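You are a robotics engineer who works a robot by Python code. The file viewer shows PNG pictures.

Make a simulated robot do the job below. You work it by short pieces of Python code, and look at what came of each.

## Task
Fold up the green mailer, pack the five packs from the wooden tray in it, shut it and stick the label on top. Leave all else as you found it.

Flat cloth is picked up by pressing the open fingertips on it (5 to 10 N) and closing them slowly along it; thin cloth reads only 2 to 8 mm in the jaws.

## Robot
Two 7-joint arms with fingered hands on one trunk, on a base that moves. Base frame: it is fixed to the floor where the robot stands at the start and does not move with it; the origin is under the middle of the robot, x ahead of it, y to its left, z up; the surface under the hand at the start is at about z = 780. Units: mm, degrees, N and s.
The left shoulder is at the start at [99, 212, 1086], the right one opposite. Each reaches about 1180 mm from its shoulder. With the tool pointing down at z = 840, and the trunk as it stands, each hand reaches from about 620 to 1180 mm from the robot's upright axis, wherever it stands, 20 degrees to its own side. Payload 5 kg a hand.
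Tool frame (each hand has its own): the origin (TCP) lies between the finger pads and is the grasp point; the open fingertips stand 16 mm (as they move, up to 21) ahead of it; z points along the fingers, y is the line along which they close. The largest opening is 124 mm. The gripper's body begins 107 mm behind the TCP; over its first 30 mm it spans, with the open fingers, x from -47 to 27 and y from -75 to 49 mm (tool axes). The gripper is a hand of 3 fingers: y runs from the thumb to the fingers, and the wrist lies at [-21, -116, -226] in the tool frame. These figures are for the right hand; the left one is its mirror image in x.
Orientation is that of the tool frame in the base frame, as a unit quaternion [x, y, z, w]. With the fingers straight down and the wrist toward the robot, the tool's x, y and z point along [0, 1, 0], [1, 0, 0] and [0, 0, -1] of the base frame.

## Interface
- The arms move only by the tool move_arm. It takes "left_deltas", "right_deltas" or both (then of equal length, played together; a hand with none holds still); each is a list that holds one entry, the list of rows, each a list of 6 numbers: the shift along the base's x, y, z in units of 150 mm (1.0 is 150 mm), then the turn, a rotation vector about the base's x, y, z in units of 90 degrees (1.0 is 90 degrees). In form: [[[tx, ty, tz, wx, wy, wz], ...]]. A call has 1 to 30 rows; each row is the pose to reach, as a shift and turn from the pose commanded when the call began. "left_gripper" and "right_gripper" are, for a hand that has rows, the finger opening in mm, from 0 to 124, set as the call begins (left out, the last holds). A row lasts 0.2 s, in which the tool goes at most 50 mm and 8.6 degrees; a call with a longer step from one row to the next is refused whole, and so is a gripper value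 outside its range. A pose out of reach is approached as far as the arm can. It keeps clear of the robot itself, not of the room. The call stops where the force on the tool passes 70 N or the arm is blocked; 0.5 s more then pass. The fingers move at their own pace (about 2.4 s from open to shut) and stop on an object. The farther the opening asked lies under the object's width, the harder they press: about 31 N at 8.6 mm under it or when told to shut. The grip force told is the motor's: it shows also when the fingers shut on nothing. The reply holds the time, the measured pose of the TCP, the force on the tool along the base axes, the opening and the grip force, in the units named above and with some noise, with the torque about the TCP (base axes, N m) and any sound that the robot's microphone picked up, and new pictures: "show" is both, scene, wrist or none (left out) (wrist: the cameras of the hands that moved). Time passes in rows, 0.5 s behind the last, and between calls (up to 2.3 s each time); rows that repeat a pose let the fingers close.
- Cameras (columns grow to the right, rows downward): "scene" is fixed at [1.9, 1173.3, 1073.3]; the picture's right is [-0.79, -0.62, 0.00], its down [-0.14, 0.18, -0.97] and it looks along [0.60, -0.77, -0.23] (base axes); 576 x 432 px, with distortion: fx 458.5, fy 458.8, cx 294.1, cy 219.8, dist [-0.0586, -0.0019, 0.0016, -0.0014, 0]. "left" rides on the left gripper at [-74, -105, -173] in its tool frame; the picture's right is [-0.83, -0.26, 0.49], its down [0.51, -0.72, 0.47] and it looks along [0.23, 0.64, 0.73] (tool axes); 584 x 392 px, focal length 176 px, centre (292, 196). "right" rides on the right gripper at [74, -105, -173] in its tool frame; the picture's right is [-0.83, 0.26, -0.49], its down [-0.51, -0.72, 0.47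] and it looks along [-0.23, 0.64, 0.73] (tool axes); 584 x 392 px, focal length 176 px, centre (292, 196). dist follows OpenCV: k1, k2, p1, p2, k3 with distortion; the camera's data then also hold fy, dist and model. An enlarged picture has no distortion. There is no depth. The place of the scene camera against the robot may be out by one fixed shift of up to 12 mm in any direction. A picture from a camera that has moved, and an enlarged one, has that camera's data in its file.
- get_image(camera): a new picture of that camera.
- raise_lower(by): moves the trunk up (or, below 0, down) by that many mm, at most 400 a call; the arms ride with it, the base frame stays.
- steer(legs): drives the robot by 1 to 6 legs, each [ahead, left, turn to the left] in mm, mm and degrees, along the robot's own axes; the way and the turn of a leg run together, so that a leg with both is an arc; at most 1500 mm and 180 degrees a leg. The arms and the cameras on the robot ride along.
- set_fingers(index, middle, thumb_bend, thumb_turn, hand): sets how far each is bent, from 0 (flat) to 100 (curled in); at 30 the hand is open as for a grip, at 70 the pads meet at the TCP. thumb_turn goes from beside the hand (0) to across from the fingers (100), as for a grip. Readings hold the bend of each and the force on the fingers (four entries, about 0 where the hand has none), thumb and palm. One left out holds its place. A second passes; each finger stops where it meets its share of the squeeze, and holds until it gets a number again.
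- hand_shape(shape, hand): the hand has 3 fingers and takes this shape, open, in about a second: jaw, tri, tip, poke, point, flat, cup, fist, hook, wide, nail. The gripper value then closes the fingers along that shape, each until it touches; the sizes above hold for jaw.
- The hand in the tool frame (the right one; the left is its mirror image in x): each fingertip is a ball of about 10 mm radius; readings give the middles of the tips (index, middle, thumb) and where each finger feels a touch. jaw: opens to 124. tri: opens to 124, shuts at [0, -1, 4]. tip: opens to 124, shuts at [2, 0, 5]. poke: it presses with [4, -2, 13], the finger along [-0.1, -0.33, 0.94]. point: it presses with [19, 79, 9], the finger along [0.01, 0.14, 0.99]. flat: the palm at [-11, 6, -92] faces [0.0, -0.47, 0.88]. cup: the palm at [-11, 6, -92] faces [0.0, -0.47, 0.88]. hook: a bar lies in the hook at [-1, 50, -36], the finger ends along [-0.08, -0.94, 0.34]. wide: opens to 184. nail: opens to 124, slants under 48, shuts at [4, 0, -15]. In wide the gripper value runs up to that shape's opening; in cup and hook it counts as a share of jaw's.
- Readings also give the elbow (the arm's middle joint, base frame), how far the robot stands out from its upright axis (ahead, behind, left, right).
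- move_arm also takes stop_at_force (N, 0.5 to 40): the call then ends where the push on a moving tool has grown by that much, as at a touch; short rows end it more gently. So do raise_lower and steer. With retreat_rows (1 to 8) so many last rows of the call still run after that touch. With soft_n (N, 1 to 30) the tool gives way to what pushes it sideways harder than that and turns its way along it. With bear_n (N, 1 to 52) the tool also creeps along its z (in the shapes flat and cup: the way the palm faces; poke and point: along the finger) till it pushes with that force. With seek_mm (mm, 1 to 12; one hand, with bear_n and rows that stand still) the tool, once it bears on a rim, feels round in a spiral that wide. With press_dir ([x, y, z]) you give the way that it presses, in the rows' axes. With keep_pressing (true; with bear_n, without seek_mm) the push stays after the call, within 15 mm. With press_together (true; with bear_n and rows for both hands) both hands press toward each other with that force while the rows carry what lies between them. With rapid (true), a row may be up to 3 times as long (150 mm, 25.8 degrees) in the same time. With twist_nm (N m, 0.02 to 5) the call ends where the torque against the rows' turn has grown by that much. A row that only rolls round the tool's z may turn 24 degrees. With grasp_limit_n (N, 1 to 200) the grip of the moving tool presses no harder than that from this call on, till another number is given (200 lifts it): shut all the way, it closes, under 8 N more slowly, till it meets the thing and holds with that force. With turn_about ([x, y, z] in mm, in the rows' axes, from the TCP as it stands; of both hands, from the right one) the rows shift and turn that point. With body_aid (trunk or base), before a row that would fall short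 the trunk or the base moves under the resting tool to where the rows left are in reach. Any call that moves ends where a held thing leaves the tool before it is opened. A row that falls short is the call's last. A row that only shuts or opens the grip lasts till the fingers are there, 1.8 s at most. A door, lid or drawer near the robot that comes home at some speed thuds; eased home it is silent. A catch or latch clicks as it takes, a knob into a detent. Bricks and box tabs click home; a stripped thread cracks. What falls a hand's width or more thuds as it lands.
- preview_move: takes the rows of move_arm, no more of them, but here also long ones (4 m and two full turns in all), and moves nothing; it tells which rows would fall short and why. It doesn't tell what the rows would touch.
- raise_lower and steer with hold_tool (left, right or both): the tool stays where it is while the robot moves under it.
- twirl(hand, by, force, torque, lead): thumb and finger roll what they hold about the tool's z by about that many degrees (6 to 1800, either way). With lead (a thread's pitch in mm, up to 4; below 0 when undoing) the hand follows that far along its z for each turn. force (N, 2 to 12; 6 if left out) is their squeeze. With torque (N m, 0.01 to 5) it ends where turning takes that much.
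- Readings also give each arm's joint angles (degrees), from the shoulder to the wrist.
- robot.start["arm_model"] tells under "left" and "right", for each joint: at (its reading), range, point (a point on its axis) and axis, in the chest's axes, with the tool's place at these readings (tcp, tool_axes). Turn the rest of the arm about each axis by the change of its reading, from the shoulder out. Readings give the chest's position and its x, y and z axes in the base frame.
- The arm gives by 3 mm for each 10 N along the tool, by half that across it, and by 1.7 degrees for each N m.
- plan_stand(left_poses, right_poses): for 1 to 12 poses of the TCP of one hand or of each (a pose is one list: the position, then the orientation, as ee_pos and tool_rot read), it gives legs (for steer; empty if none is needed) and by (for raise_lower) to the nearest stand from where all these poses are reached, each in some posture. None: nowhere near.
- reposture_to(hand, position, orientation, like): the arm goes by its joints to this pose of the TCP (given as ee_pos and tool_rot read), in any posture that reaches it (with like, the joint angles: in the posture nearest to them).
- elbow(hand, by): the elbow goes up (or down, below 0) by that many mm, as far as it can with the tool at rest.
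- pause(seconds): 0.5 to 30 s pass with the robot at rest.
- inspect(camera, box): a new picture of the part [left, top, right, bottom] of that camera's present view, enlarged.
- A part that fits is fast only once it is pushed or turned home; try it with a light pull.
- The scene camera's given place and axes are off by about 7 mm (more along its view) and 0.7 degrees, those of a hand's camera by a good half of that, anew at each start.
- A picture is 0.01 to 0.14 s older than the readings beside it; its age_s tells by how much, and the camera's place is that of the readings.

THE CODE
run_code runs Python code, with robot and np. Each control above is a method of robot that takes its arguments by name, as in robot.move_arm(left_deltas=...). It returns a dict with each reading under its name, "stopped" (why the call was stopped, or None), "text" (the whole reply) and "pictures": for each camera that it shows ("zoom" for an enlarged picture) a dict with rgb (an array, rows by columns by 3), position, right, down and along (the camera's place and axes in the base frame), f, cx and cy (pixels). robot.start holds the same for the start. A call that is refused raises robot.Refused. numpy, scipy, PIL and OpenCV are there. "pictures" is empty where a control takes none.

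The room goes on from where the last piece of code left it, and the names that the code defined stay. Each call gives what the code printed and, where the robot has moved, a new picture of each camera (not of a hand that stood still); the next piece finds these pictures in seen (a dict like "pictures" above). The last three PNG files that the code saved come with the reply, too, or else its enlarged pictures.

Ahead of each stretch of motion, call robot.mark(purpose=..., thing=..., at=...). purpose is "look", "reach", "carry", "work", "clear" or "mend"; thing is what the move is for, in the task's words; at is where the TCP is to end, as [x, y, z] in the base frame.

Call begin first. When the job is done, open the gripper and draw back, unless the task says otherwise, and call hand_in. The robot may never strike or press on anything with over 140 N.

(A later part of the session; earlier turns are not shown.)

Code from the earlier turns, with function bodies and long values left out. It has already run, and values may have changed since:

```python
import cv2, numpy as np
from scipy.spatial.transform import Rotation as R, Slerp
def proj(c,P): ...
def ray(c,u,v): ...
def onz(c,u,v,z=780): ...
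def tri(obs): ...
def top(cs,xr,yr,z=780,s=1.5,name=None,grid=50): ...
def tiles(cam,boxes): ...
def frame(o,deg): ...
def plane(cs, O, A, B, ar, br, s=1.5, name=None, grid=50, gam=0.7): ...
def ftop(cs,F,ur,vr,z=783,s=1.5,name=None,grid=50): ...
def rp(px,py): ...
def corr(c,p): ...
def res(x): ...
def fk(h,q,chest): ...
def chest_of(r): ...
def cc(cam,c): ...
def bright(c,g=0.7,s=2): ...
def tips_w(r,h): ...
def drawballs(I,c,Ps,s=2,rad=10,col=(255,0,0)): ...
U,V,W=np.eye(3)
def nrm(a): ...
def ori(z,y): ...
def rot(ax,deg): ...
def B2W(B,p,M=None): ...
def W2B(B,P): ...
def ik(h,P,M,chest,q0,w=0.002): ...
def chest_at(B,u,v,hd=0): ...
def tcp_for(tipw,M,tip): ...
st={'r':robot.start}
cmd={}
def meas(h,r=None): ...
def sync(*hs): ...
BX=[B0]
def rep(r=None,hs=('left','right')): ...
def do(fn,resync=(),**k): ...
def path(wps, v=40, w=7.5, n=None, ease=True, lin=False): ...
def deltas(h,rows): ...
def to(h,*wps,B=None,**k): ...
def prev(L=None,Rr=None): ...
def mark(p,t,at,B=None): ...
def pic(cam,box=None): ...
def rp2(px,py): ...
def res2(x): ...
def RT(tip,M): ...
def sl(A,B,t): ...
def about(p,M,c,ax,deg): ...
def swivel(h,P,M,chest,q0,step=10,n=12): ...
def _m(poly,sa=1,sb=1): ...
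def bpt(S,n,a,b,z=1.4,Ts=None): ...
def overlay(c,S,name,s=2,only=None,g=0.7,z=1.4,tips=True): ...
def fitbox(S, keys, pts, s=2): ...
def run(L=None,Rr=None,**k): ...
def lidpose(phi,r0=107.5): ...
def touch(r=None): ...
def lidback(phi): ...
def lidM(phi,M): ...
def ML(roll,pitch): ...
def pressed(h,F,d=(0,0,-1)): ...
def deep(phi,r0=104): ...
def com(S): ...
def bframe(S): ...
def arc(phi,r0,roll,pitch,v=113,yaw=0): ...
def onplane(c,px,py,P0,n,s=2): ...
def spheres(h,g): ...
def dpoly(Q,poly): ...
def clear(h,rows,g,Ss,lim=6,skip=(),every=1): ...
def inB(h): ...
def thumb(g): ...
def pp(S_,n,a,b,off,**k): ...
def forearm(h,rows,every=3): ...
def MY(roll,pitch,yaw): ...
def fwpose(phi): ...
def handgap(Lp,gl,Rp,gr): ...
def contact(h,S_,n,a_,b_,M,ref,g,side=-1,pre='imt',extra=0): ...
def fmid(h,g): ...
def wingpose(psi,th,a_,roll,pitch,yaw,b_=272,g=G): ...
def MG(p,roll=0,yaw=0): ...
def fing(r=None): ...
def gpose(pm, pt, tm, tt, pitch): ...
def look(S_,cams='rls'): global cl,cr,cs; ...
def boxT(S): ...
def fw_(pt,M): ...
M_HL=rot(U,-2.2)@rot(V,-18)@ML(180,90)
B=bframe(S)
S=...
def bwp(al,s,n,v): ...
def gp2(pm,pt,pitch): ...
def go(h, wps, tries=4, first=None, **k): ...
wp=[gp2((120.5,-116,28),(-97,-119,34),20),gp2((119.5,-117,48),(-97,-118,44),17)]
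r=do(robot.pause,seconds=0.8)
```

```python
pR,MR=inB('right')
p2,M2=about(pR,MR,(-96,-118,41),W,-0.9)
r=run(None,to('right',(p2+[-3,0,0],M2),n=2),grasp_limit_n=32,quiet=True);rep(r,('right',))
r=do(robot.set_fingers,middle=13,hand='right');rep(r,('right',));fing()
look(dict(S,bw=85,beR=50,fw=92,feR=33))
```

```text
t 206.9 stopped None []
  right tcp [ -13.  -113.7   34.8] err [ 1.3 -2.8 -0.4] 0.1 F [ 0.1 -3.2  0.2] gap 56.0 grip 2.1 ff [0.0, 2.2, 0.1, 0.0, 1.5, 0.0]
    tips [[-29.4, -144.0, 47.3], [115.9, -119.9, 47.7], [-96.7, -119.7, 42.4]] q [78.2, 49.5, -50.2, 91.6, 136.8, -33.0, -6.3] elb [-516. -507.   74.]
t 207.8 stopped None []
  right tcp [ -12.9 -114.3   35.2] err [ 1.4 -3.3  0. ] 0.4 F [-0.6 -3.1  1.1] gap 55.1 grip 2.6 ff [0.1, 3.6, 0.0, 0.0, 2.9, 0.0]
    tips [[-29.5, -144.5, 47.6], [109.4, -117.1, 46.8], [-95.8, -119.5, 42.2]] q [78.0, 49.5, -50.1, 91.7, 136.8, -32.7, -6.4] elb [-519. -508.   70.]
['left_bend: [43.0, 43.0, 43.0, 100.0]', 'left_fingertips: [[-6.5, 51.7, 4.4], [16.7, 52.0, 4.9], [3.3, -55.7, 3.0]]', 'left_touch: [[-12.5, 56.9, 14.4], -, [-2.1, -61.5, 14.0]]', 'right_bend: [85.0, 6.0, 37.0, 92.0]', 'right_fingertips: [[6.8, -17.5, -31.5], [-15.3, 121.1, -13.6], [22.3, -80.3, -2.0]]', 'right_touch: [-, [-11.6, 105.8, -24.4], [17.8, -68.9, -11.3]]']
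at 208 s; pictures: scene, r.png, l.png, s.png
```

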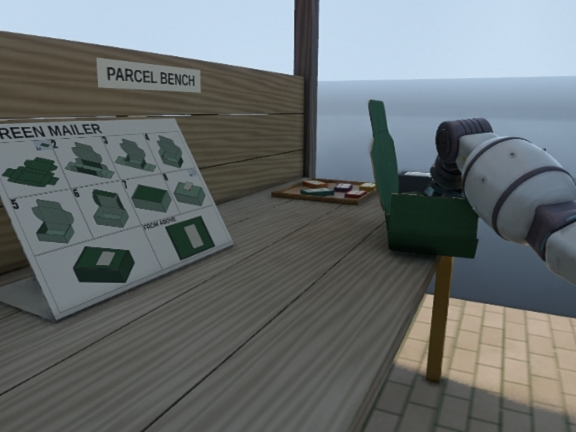

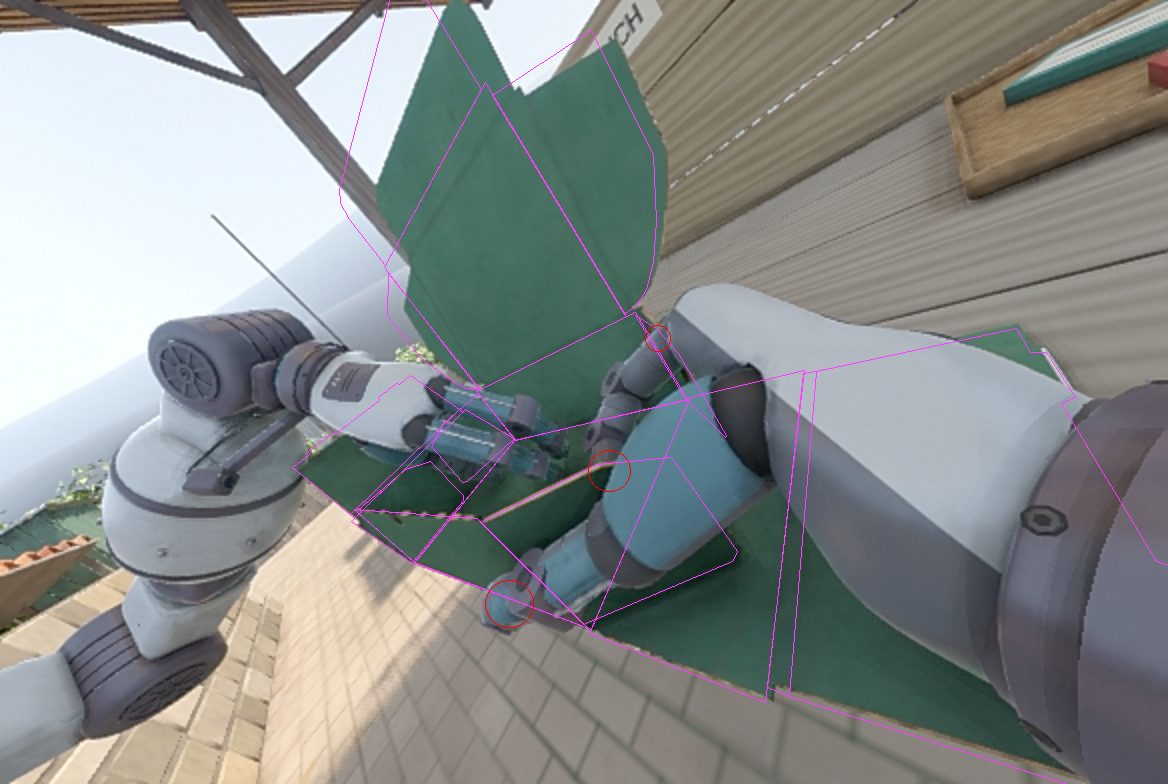

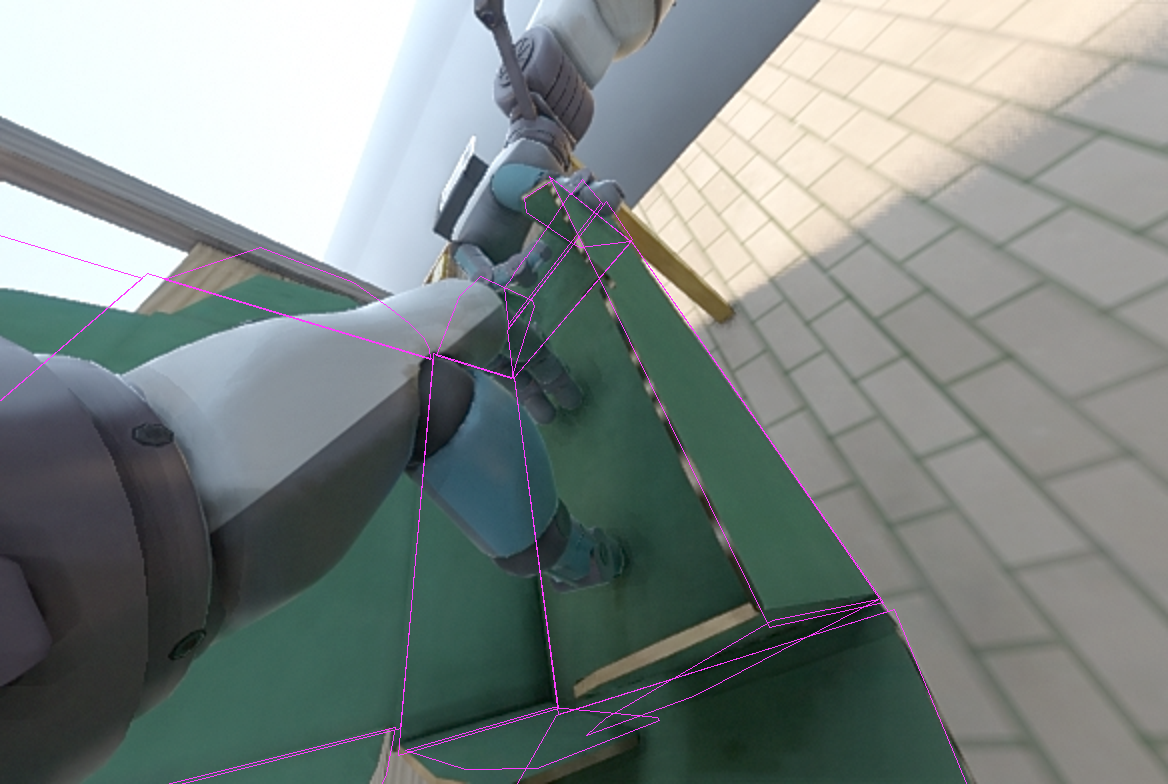

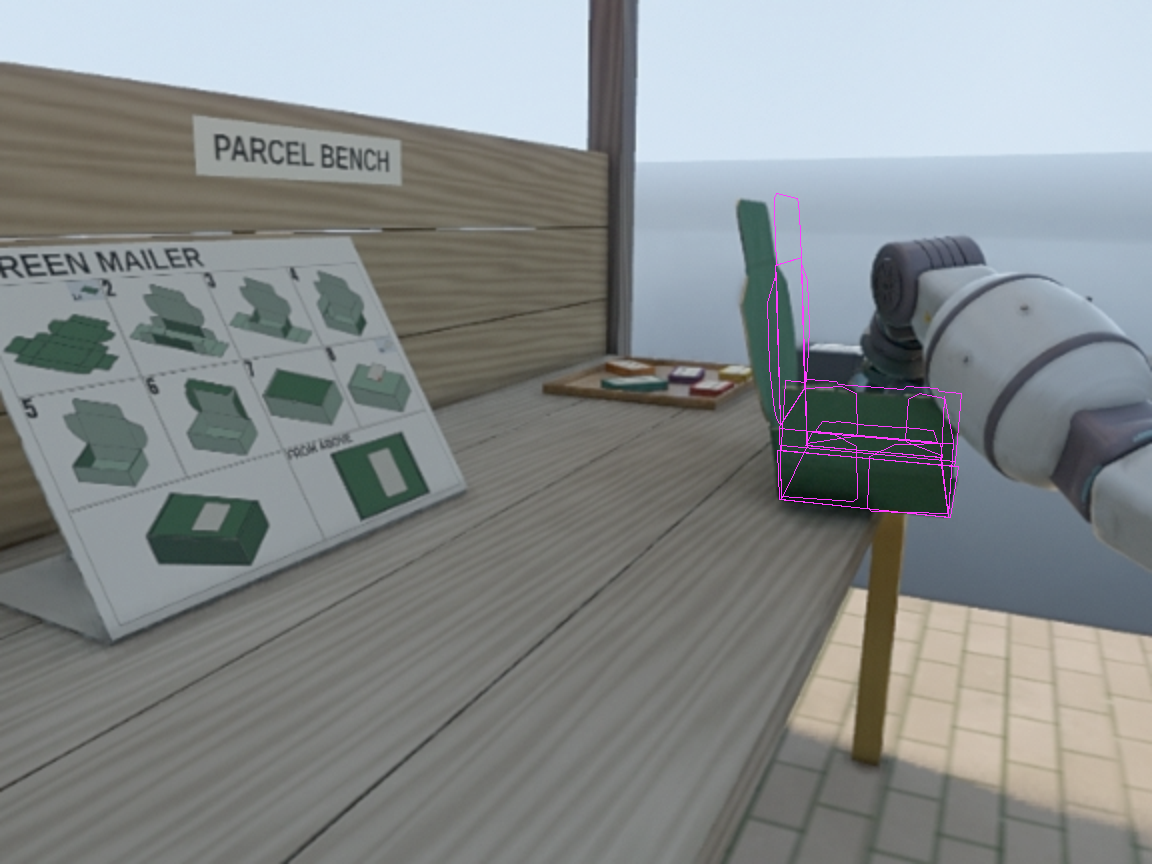

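```python
r=do(robot.set_fingers,middle=17,hand='right');rep(r,('right',));fing()
look(dict(S,bw=88,beR=50,fw=92,feR=33))
```

```text
t 208.7 stopped None []
  right tcp [ -13.2 -113.2   34.8] err [ 1.  -2.2 -0.4] 0.8 F [-1.7 -4.7  0.1] gap 53.7 grip 4.8 ff [0.0, 4.4, 0.0, 0.1, 4.7, 0.0]
    tips [[-30.0, -143.3, 47.3], [100.3, -113.4, 43.2], [-93.5, -116.3, 41.0]] q [77.9, 49.6, -50.1, 92.0, 136.7, -32.2, -6.3] elb [-519. -507.   74.]
['left_bend: [43.0, 43.0, 43.0, 100.0]', 'left_fingertips: [[-6.5, 51.7, 4.4], [16.7, 52.0, 4.9], [3.3, -55.7, 3.0]]', 'left_touch: [[-12.5, 58.2, 15.0], -, [-1.8, -62.1, 14.3]]', 'right_bend: [85.0, 9.0, 38.0, 91.0]', 'right_fingertips: [[6.8, -17.5, -31.5], [-15.4, 112.5, -8.8], [21.4, -77.7, -0.5]]', 'right_touch: [-, [-11.0, 100.0, -21.7], [17.4, -68.4, -9.7]]']
at 209 s; pictures: scene, r.png, l.png, s.png
```

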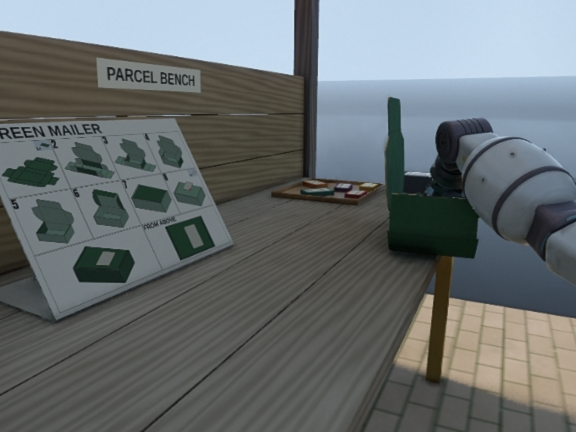

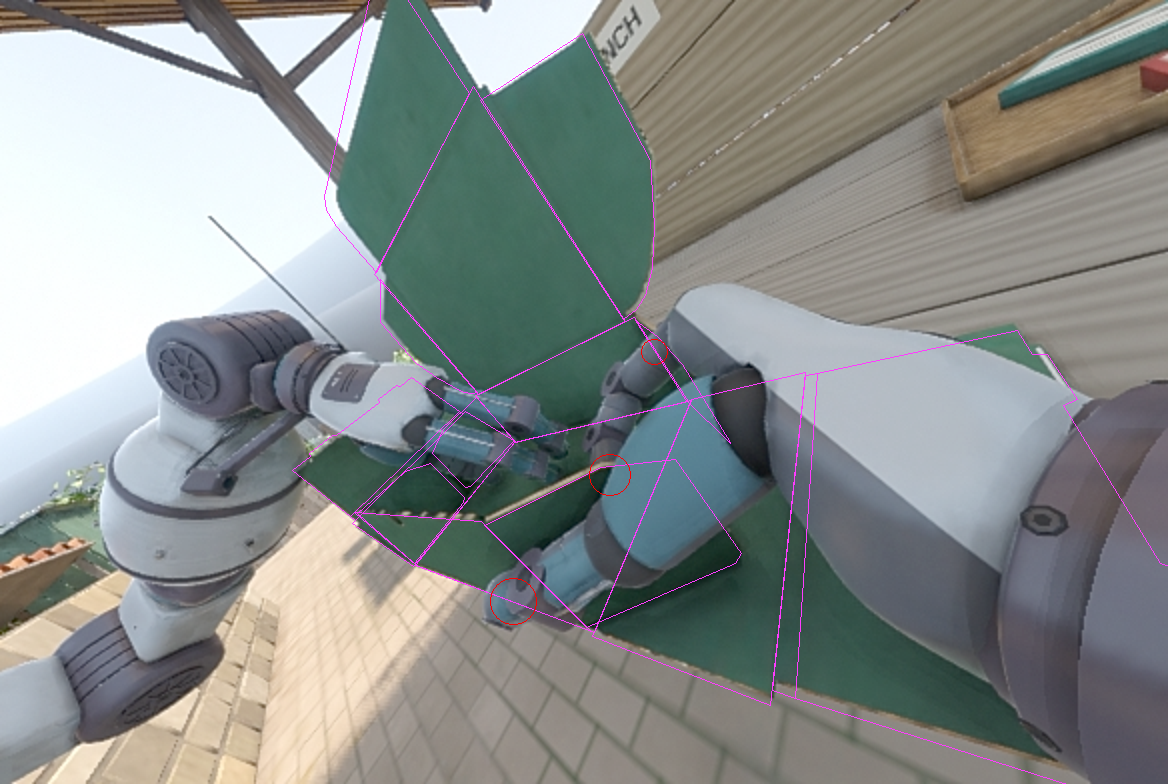

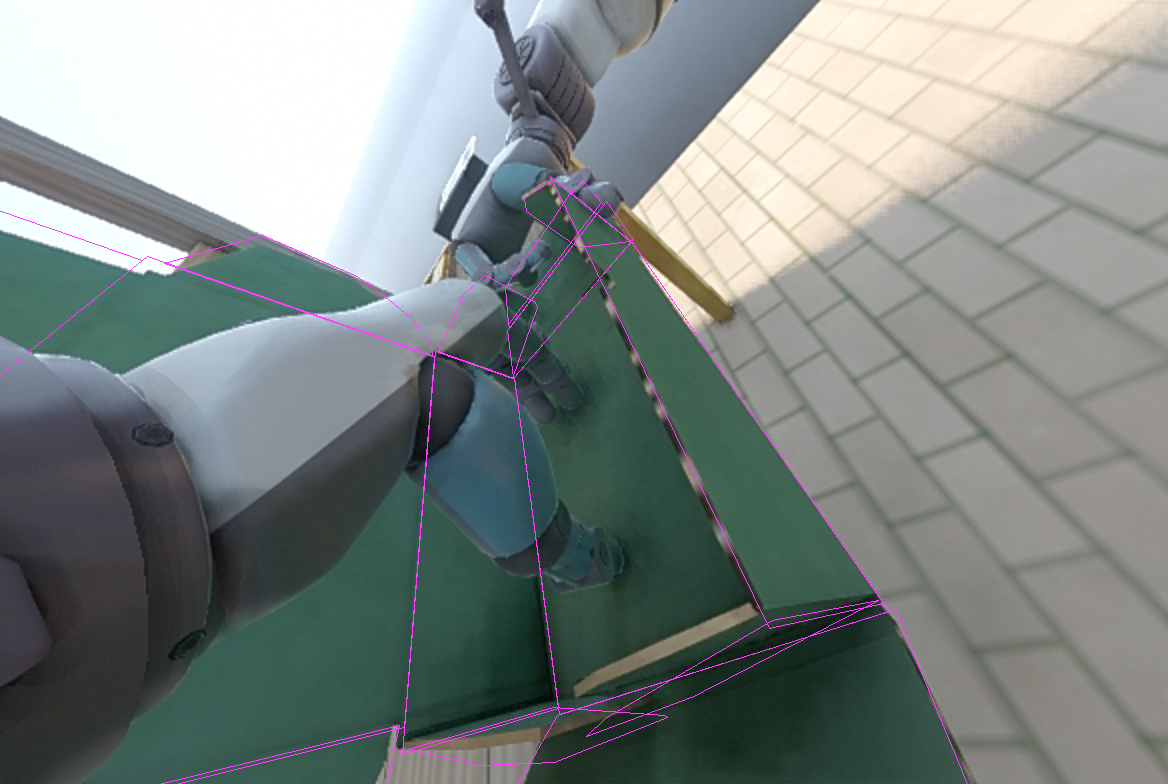

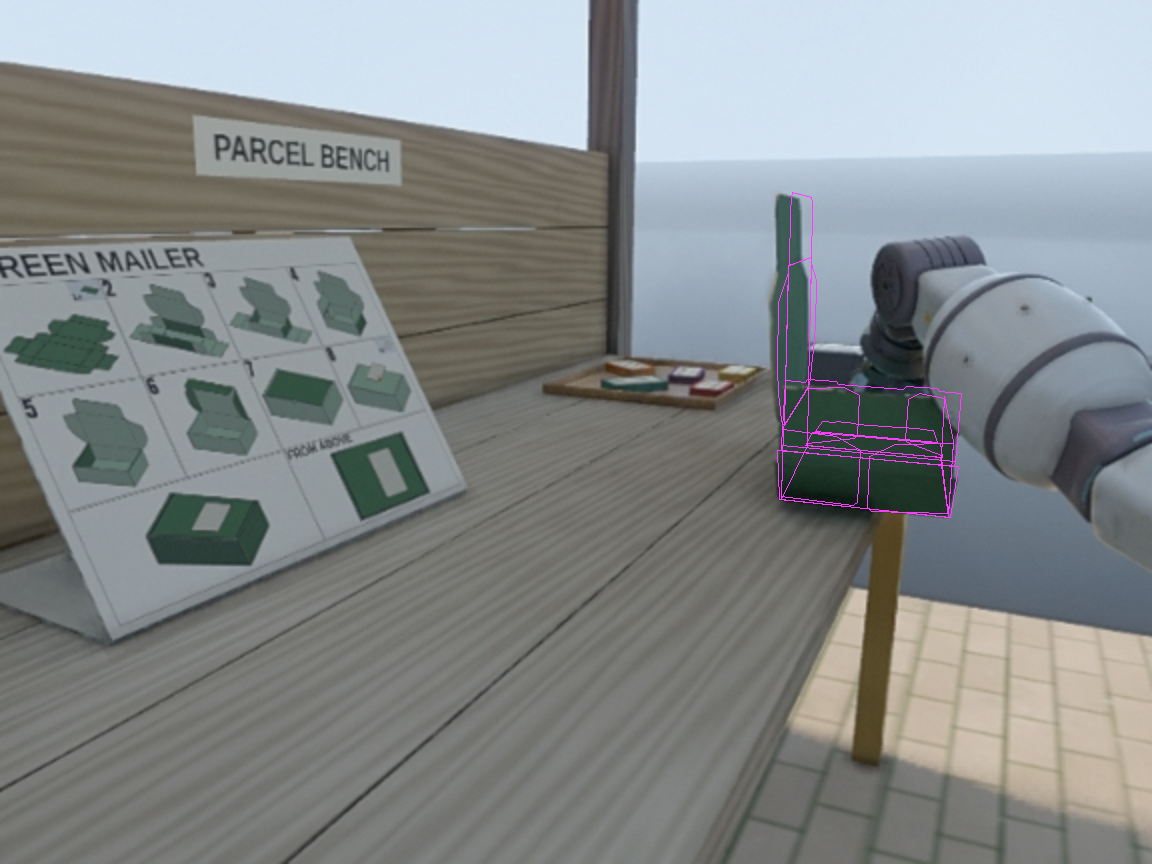

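```python
pR,MR=inB('right')
r=run(None,to('right',(pR+[-0.5,-3.5,0],MR),n=2)+[B2W(B,pR+[-0.5,-3.5,0],MR)]*3);fing()
print([l for l in r['text'].split('\n') if 'mean' in l])
look(dict(S,bw=90,beR=50,fw=92,feR=33))
```

```text
t 209.8 stopped None []
  left tcp [10.4 22.9 19.5] err [-0.3  0.1  8.9] 0.2 F [-0.8  0.2 21.6] gap 83.6 grip 0.7 ff [8.4, 0.0, 0.0, 0.1, 13.7, 0.0]
    tips [[6.7, -29.0, 14.8], [28.9, -28.7, 21.7], [13.3, 78.6, 16.1]] q [89.8, 31.2, -47.2, 99.5, 68.1, -71.8, -38.0] elb [-296.  470.   74.]
  right tcp [ -13.2 -115.2   35.1] err [ 1.6 -0.8 -0.1] 0.5 F [-1.2 -1.2 -0.3] gap 53.7 grip 3.7 ff [0.0, 3.5, 0.0, 0.0, 3.7, 0.0]
    tips [[-29.8, -145.4, 47.6], [100.4, -114.8, 43.2], [-93.5, -118.8, 41.6]] q [78.0, 49.7, -50.1, 91.9, 136.8, -32.6, -6.1] elb [-519. -507.   74.]
['left_bend: [42.0, 43.0, 43.0, 100.0]', 'left_fingertips: [[-6.5, 51.7, 4.4], [16.7, 52.0, 4.9], [3.3, -55.7, 3.0]]', 'left_touch: [[-11.7, 57.9, 14.7], -, [-0.8, -61.8, 13.9]]', 'right_bend: [85.0, 9.0, 38.0, 91.0]', 'right_fingertips: [[6.8, -17.5, -31.5], [-15.4, 112.5, -8.8], [21.4, -77.7, -0.5]]', 'right_touch: [-, [-10.7, 99.6, -21.9], [17.6, -68.1, -8.7]]']
['left_mean force: [0.14, -0.55, 22.05]', 'right_mean force: [-0.96, -1.86, -0.02]']
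at 210 s; pictures: scene, r.png, l.png, s.png
```

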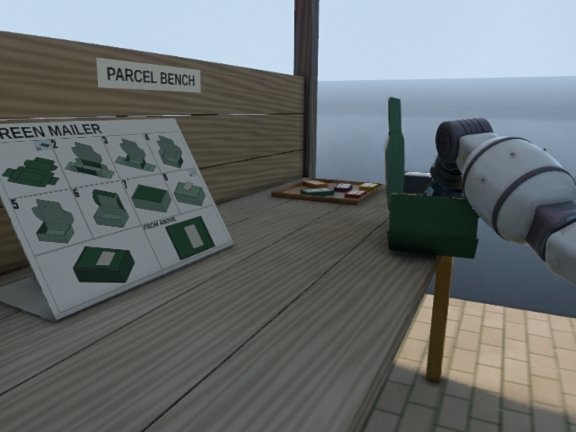

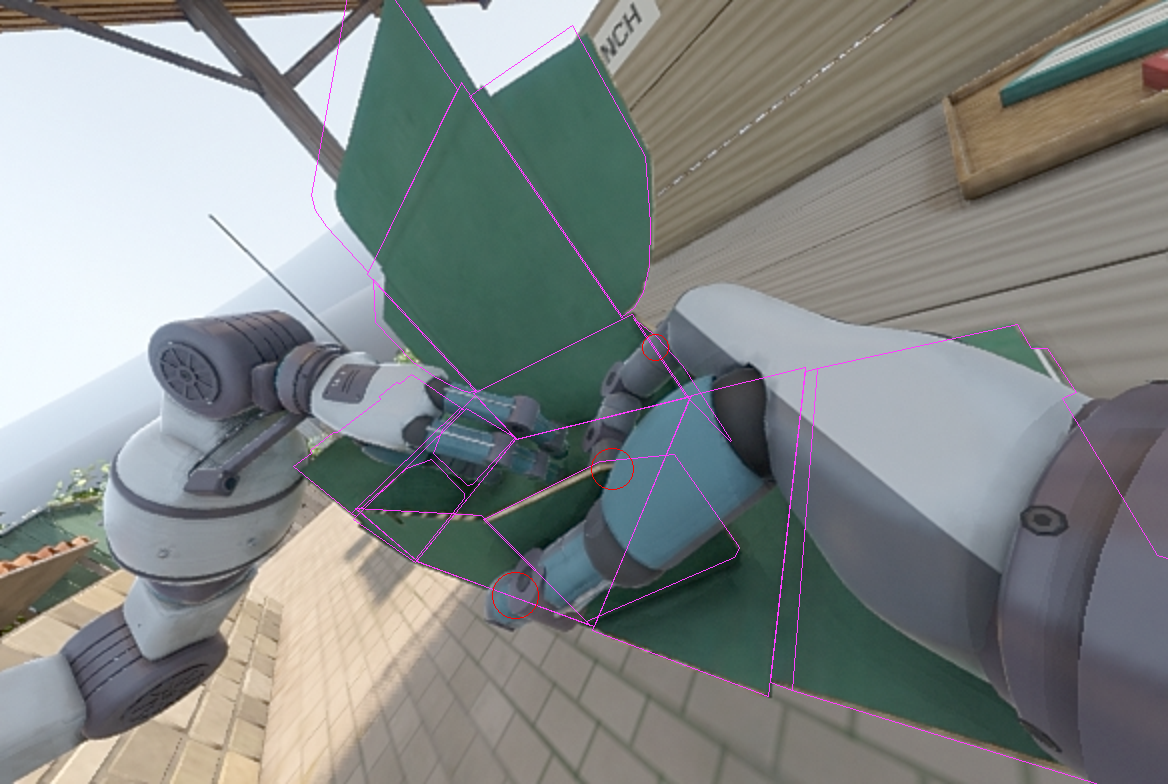

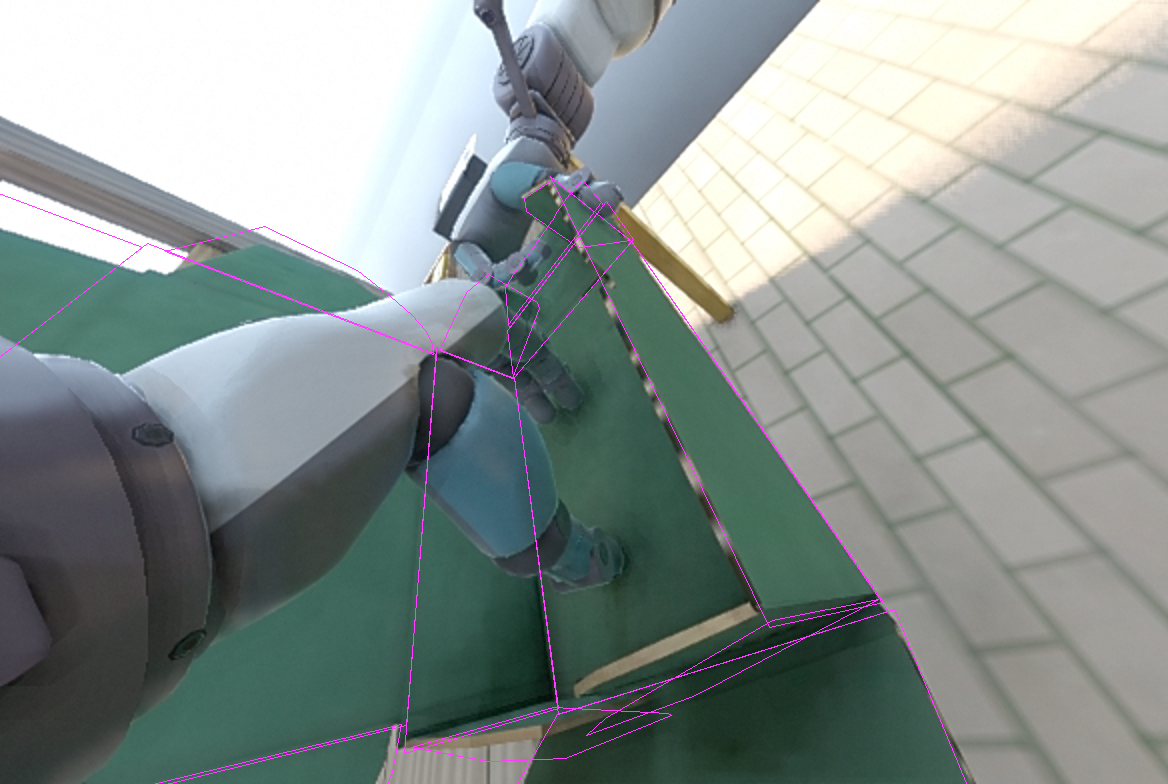

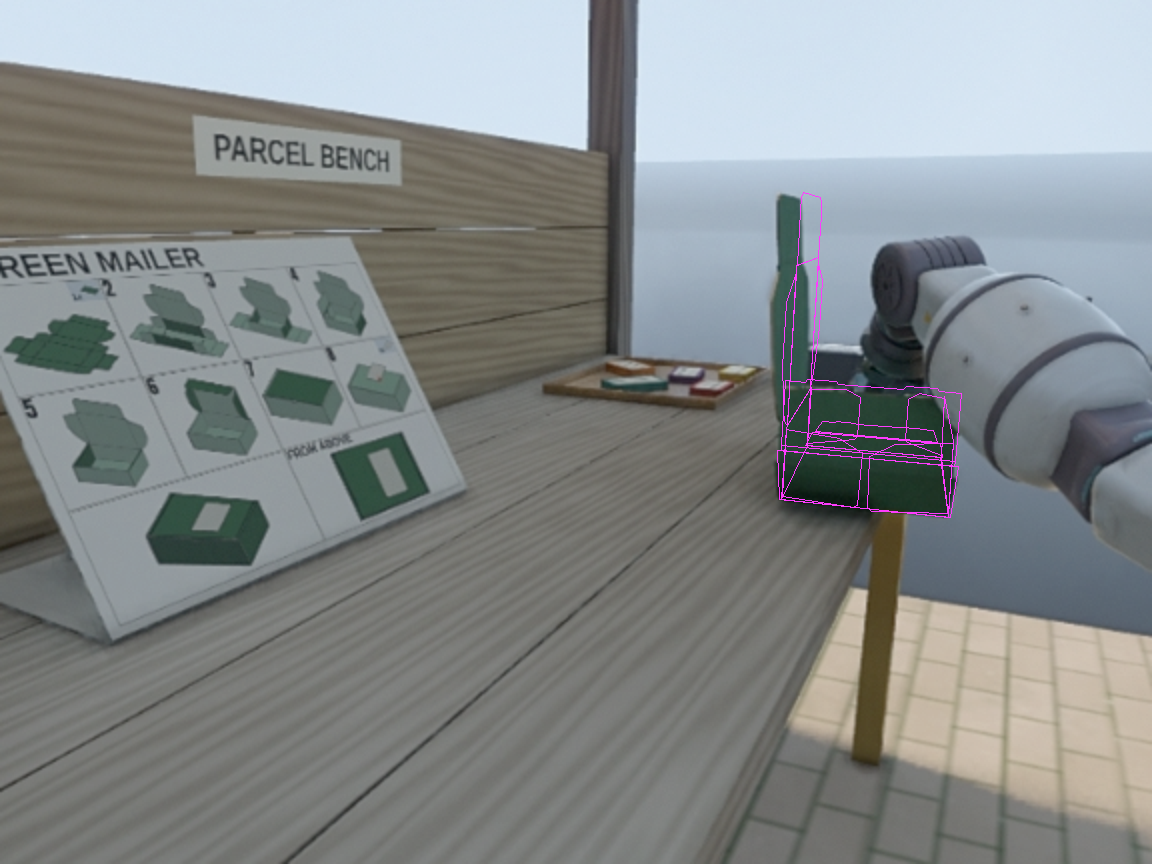

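```python
r=do(robot.set_fingers,middle=22,hand='right');rep(r,('right',));fing()
look(dict(S,bw=90,beR=50,fw=92,feR=33))
```

```text
t 210.7 stopped None []
  right tcp [ -13.3 -114.5   36.9] err [ 1.5 -0.1  1.7] 0.8 F [ 0.  -2.2  1.5] gap 52.3 grip 6.1 ff [0.0, 6.8, 0.0, 0.0, 5.5, 0.0]
    tips [[-30.1, -144.7, 49.3], [96.2, -111.5, 44.3], [-93.0, -118.9, 41.6]] q [77.8, 49.8, -49.8, 92.0, 136.8, -32.5, -6.4] elb [-522. -511.   72.]
['left_bend: [42.0, 43.0, 43.0, 100.0]', 'left_fingertips: [[-7.0, 53.0, 4.2], [16.7, 52.0, 4.9], [3.3, -55.7, 3.0]]', 'left_touch: [[-12.5, 56.9, 14.7], -, [-0.4, -62.2, 13.4]]', 'right_bend: [85.0, 13.0, 38.0, 92.0]', 'right_fingertips: [[6.8, -17.5, -31.5], [-15.1, 108.6, -5.3], [19.8, -77.4, -1.1]]', 'right_touch: [-, [-13.3, 95.6, -20.0], [16.6, -68.4, -8.0]]']
at 211 s; pictures: scene, r.png, l.png, s.png
```

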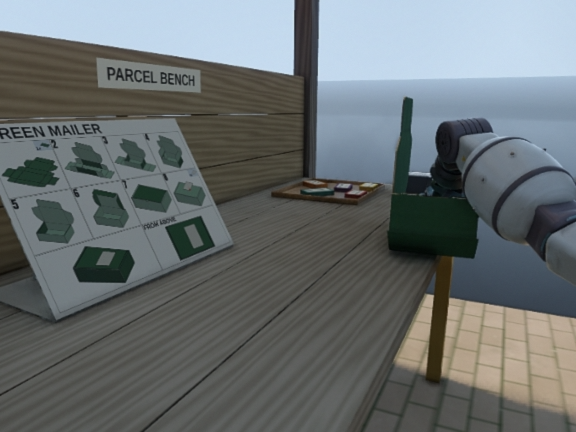

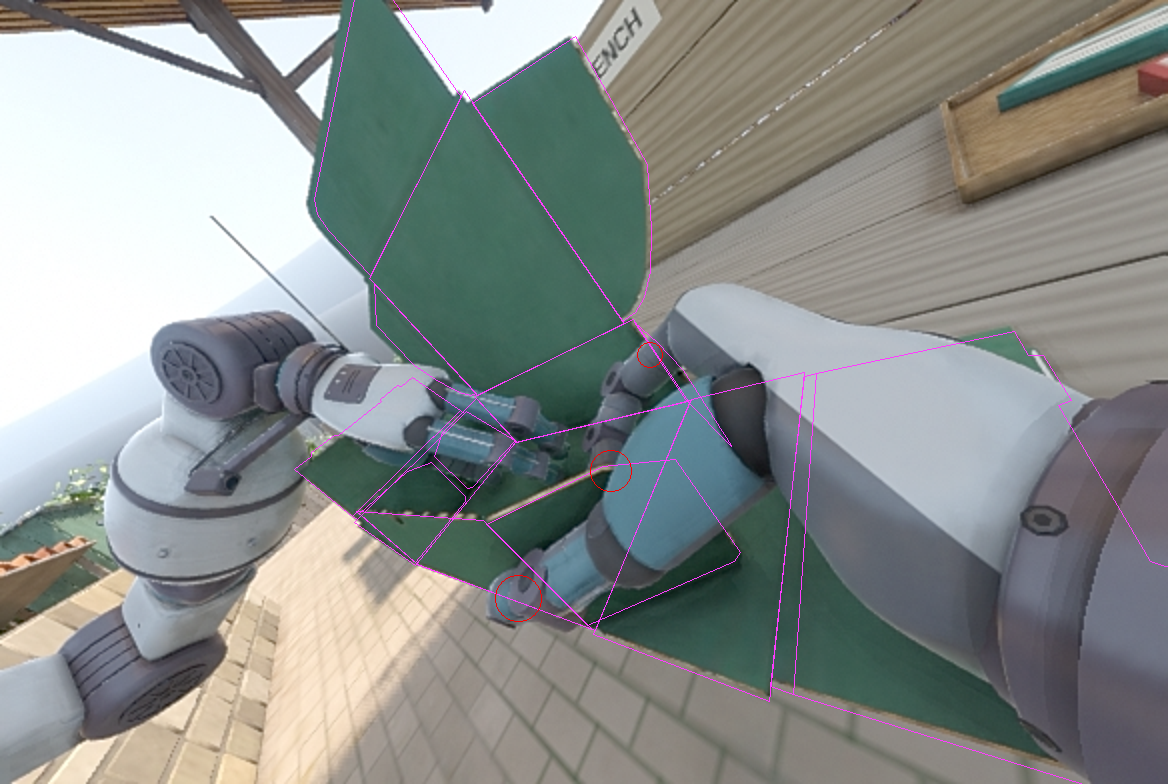

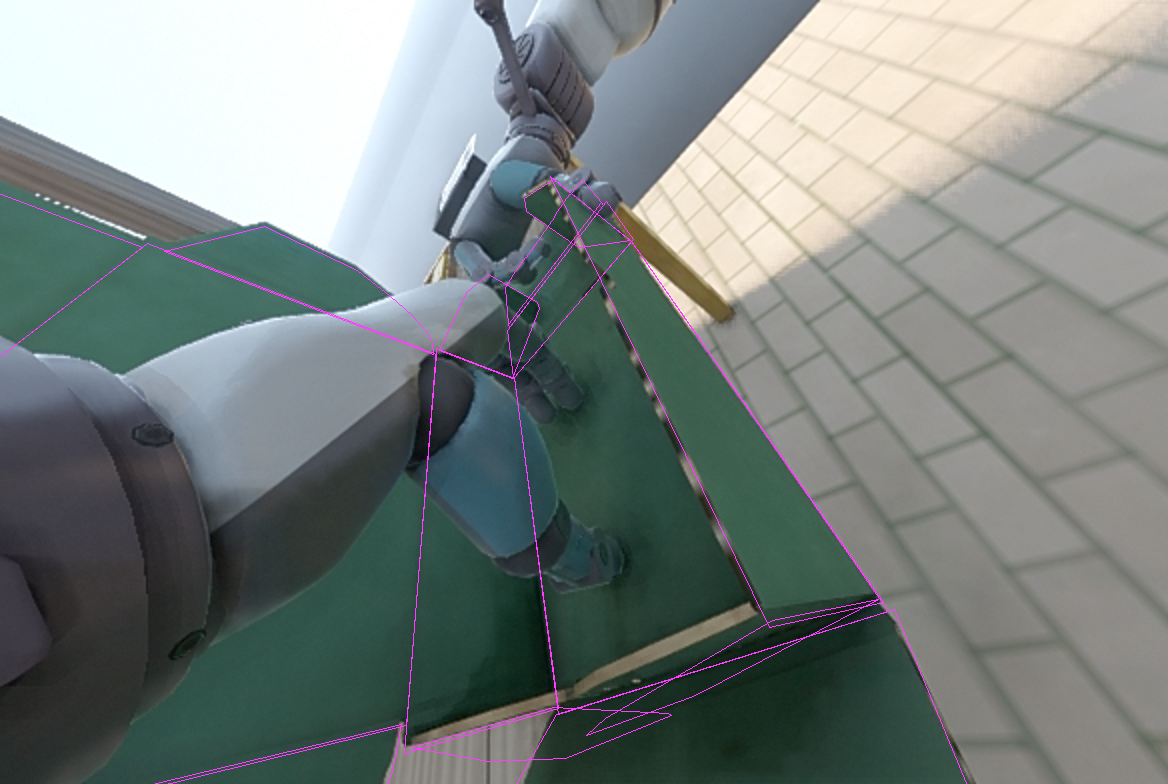

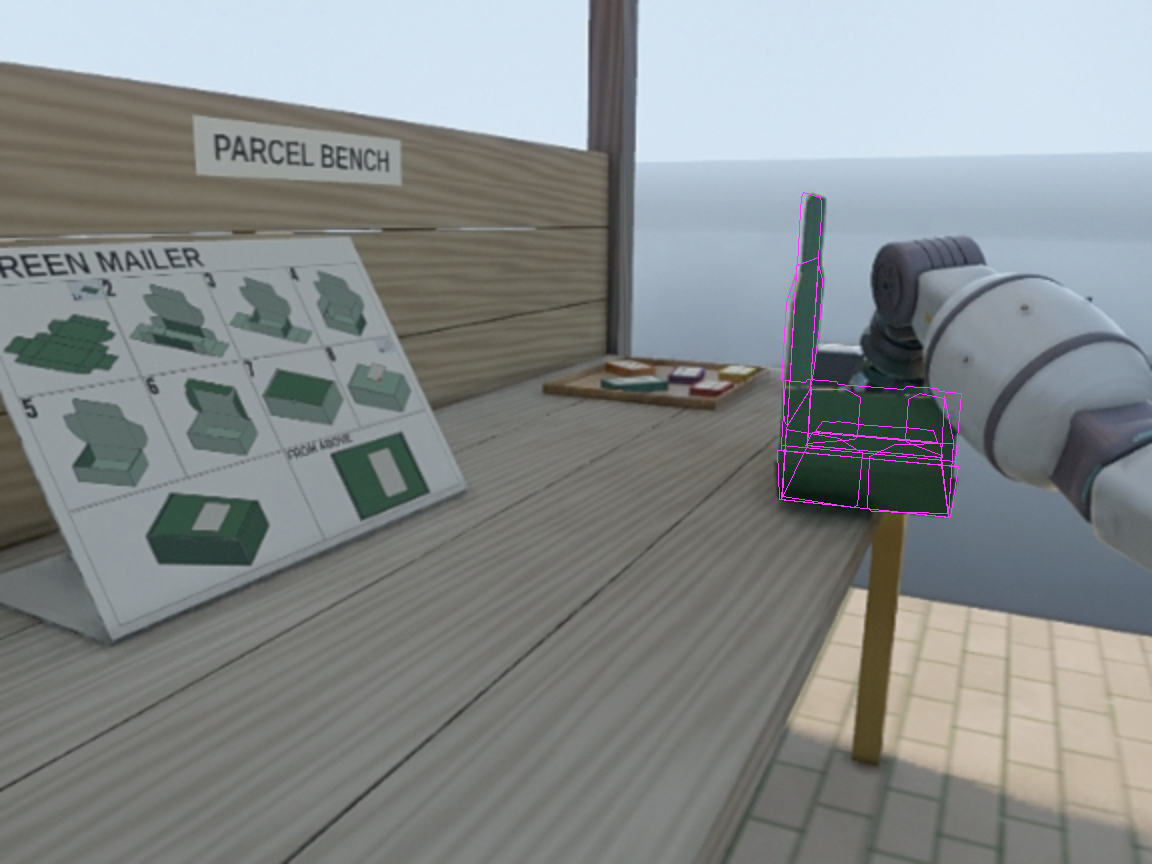

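```python
S=dict(S,bw=90.5,fw=92,beR=48,feR=33,beL=88,feL=88,oL=55,sL=4,iL=4)
def wp_(psi,th,pitch,g,b_=276,a_=2,lean=6,extra=0):
    S_=dict(S,oL=psi,sL=th/2,iL=th/2);M=rot(V,-lean)@ML(180,pitch)
    return contact('left',S_,'iL',a_,b_,M,fmid('left',g),g,pre='im',extra=extra),S_
A1,S_1=wp_(55,8,42,84,b_=274,extra=8);A2,S_2=wp_(72,8,42,84);A3,S_3=wp_(90,8,42,84);A4,S_4=wp_(90,30,48,84)
for a in (A1,A2,A3,A4): print(a[0].round(),(a[0]+a[1]@fmid('left',84)).round(),(a[0]+a[1]@thumb(84)).round())
Mo=rot(V,-12)@ML(180,70)
wpL=[(np.array([6,26,50.]),M_HL),(np.array([0,75,150.]),M_HL),(tcp_for((0,170,182),Mo,fmid('left',84)),Mo),(tcp_for((2,240,158),A1[1],fmid('left',84)),sl(Mo,A1[1],.7)),A1]
L1=to('left',*wpL,v=32,w=7.5);print(len(L1))
clear('left',L1,84,S,lim=14);forearm('left',L1,4)
L2=path([B2W(B,*x) for x in (A1,A2,A3,A4)],v=10,w=4);print(len(L2));prev(L1+L2)
```

```text
[  2. 251.  86.] [  2. 212. 121.] [  6. 284.  46.]
[  2. 214. 107.] [  2. 176. 143.] [  6. 247.  67.]
[  2. 168. 115.] [  2. 130. 151.] [  6. 201.  75.]
[  1. 147. 115.] [  2. 105. 147.] [  5. 183.  79.]
15
0 [-80.  28.  26.] bench:iT+11 base:iT+8i
1 [-84.  31.  57.] 
2 [-87.  38.  87.] 
3 [-89.  49. 116.] 
4 [-92.  66. 142.] 
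5 [-97.  93. 155.] 
6 [-101.  124.  160.] 
7 [-104.  154.  164.] iL:tT+3i
8 [-107.  185.  167.] iL:tT+14o
9 [-110.  216.  168.] 
10 [-112.  244.  162.] 
11 [-113.  269.  144.] 
12 [-114.  280.  122.] 
13 [-112.  264.   96.] iL:mT+3o
14 [-111.  253.   86.] iL:mD-6o
  forearm 0 142 0.0 [90, 31, -47, 99, 69, -72, -38] [-431, 438, 77]
  forearm 4 212 0.0 [97, 34, -41, 102, 77, -81, -37] [-416, 457, 127]
  forearm 8 216 0.0 [89, 42, -27, 98, 95, -82, -50] [-478, 521, 108]
  forearm 12 144 0.0 [74, 41, -10, 85, 117, -85, -68] [-536, 523, 40]
  forearm 14 98 0.0 [70, 37, -9, 82, 120, -84, -72] [-541, 494, 5]
13
every row is in reach
left fingertips at the last pose, as now bent (base frame): [[341.0, 277.0, 922.0], [362.0, 284.0, 923.0], [330.0, 358.0, 851.0]]
at 211 s; pictures: scene
```

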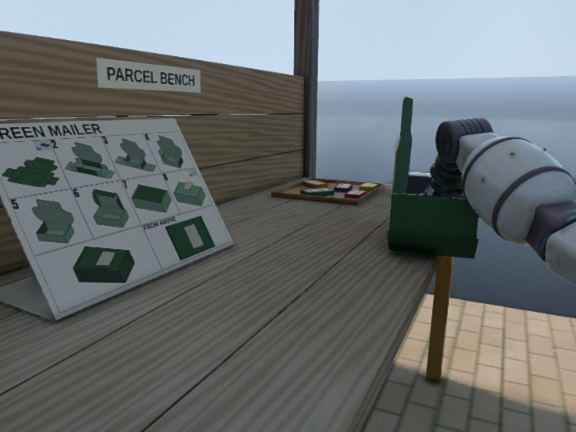

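```python
A1,_=wp_(55,8,42,84,b_=274,extra=-3)
Mo=rot(V,-14)@ML(180,80)
wpL=[(np.array([6,26,50.]),M_HL),(np.array([0,72,158.]),M_HL),(tcp_for((0,160,184),Mo,fmid('left',84)),Mo),(tcp_for((2,243,158),A1[1],fmid('left',84)),sl(Mo,A1[1],.7)),A1]
L1=to('left',*wpL,v=32,w=7.5)
clear('left',L1,84,S,lim=10)
mark('reach','left side wall of the green mailer',A1[0])
r=run(L1,None,quiet=True);rep(r)
if not r['stopped']:
    mark('work','left side wall of the green mailer',A4[0])
    r=go('left',[A2,A3,A4],v=11,w=4);fing()
look(S_4)
```

```text
0 [-80.  28.  26.] base:iT+8i
1 [-84.  31.  57.] 
2 [-87.  37.  88.] 
3 [-89.  47. 117.] 
4 [-91.  61. 145.] 
5 [-96.  86. 162.] 
6 [-100.  116.  169.] 
7 [-104.  147.  174.] 
8 [-108.  178.  177.] 
9 [-111.  209.  179.] 
10 [-113.  235.  174.] 
11 [-114.  259.  160.] 
12 [-114.  277.  140.] 
13 [-114.  283.  119.] 
14 [-113.  272.   94.] 
15 [-112.  263.   81.] iL:mD+3o
t 214.5 stopped None []
  left tcp [  2.9 260.   75.9] err [ 1.2 -0.7 -5. ] 1.0 F [-0.8 -0.4  0.3] gap 84.2 grip 0.0 ff [0.0, 0.1, 0.0, 0.0, 0.0, 0.1]
    tips [[-8.7, 221.0, 111.7], [15.5, 220.8, 113.4], [7.3, 293.4, 34.2]] q [70.7, 39.8, -12.3, 81.3, 125.1, -82.0, -74.9] elb [-402.  556.   16.]
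  right tcp [ -11.3 -115.2   34.1] err [ 3.5 -0.8 -1.1] 0.2 F [ 0.3 -1.2  3.8] gap 52.3 grip 5.4 ff [0.1, 5.8, 0.0, 0.0, 5.8, 0.0]
    tips [[-27.7, -145.5, 46.7], [97.7, -110.7, 42.3], [-90.9, -119.3, 40.9]] q [78.2, 49.7, -49.9, 91.8, 136.9, -33.3, -6.3] elb [-519. -511.   73.]
t 217.6 stopped None []
  left tcp [  1.7 146.6 110.4] err [ 0.5  0.  -5. ] 1.4 F [0.5 2.8 0.1] gap 84.1 grip 0.1 ff [2.4, 0.1, 0.1, 0.0, 0.0, 0.1]
    tips [[-9.8, 105.9, 140.1], [12.7, 105.0, 144.3], [5.6, 184.1, 72.3]] q [76.7, 36.6, -20.7, 89.3, 116.1, -73.3, -64.1] elb [-365.  527.   27.]
  right tcp [ -12.9 -115.    34.3] err [ 1.9 -0.6 -0.9] 0.4 F [-1.1 -2.1  3.6] gap 51.6 grip 6.7 ff [0.0, 6.4, 0.0, 0.1, 7.7, 0.0]
    tips [[-30.4, -145.3, 47.1], [97.5, -111.1, 41.4], [-92.3, -119.8, 39.5]] q [78.0, 49.5, -49.8, 91.5, 137.0, -33.6, -6.6] elb [-517. -506.   73.]
['left_bend: [43.0, 42.0, 43.0, 99.0]', 'left_fingertips: [[-8.3, 50.8, 5.4], [14.5, 52.7, 4.2], [0.0, -53.5, 2.5]]', 'left_touch: [[-14.0, 56.4, 15.2], -, -]', 'right_bend: [85.0, 12.0, 37.0, 90.0]', 'right_fingertips: [[7.4, -18.7, -31.4], [-15.3, 109.5, -6.4], [20.1, -77.1, -0.4]]', 'right_touch: [-, [-12.8, 98.8, -16.6], [17.1, -67.3, -8.5]]']
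at 218 s; pictures: scene, left, r.png, l.png, s.png
```

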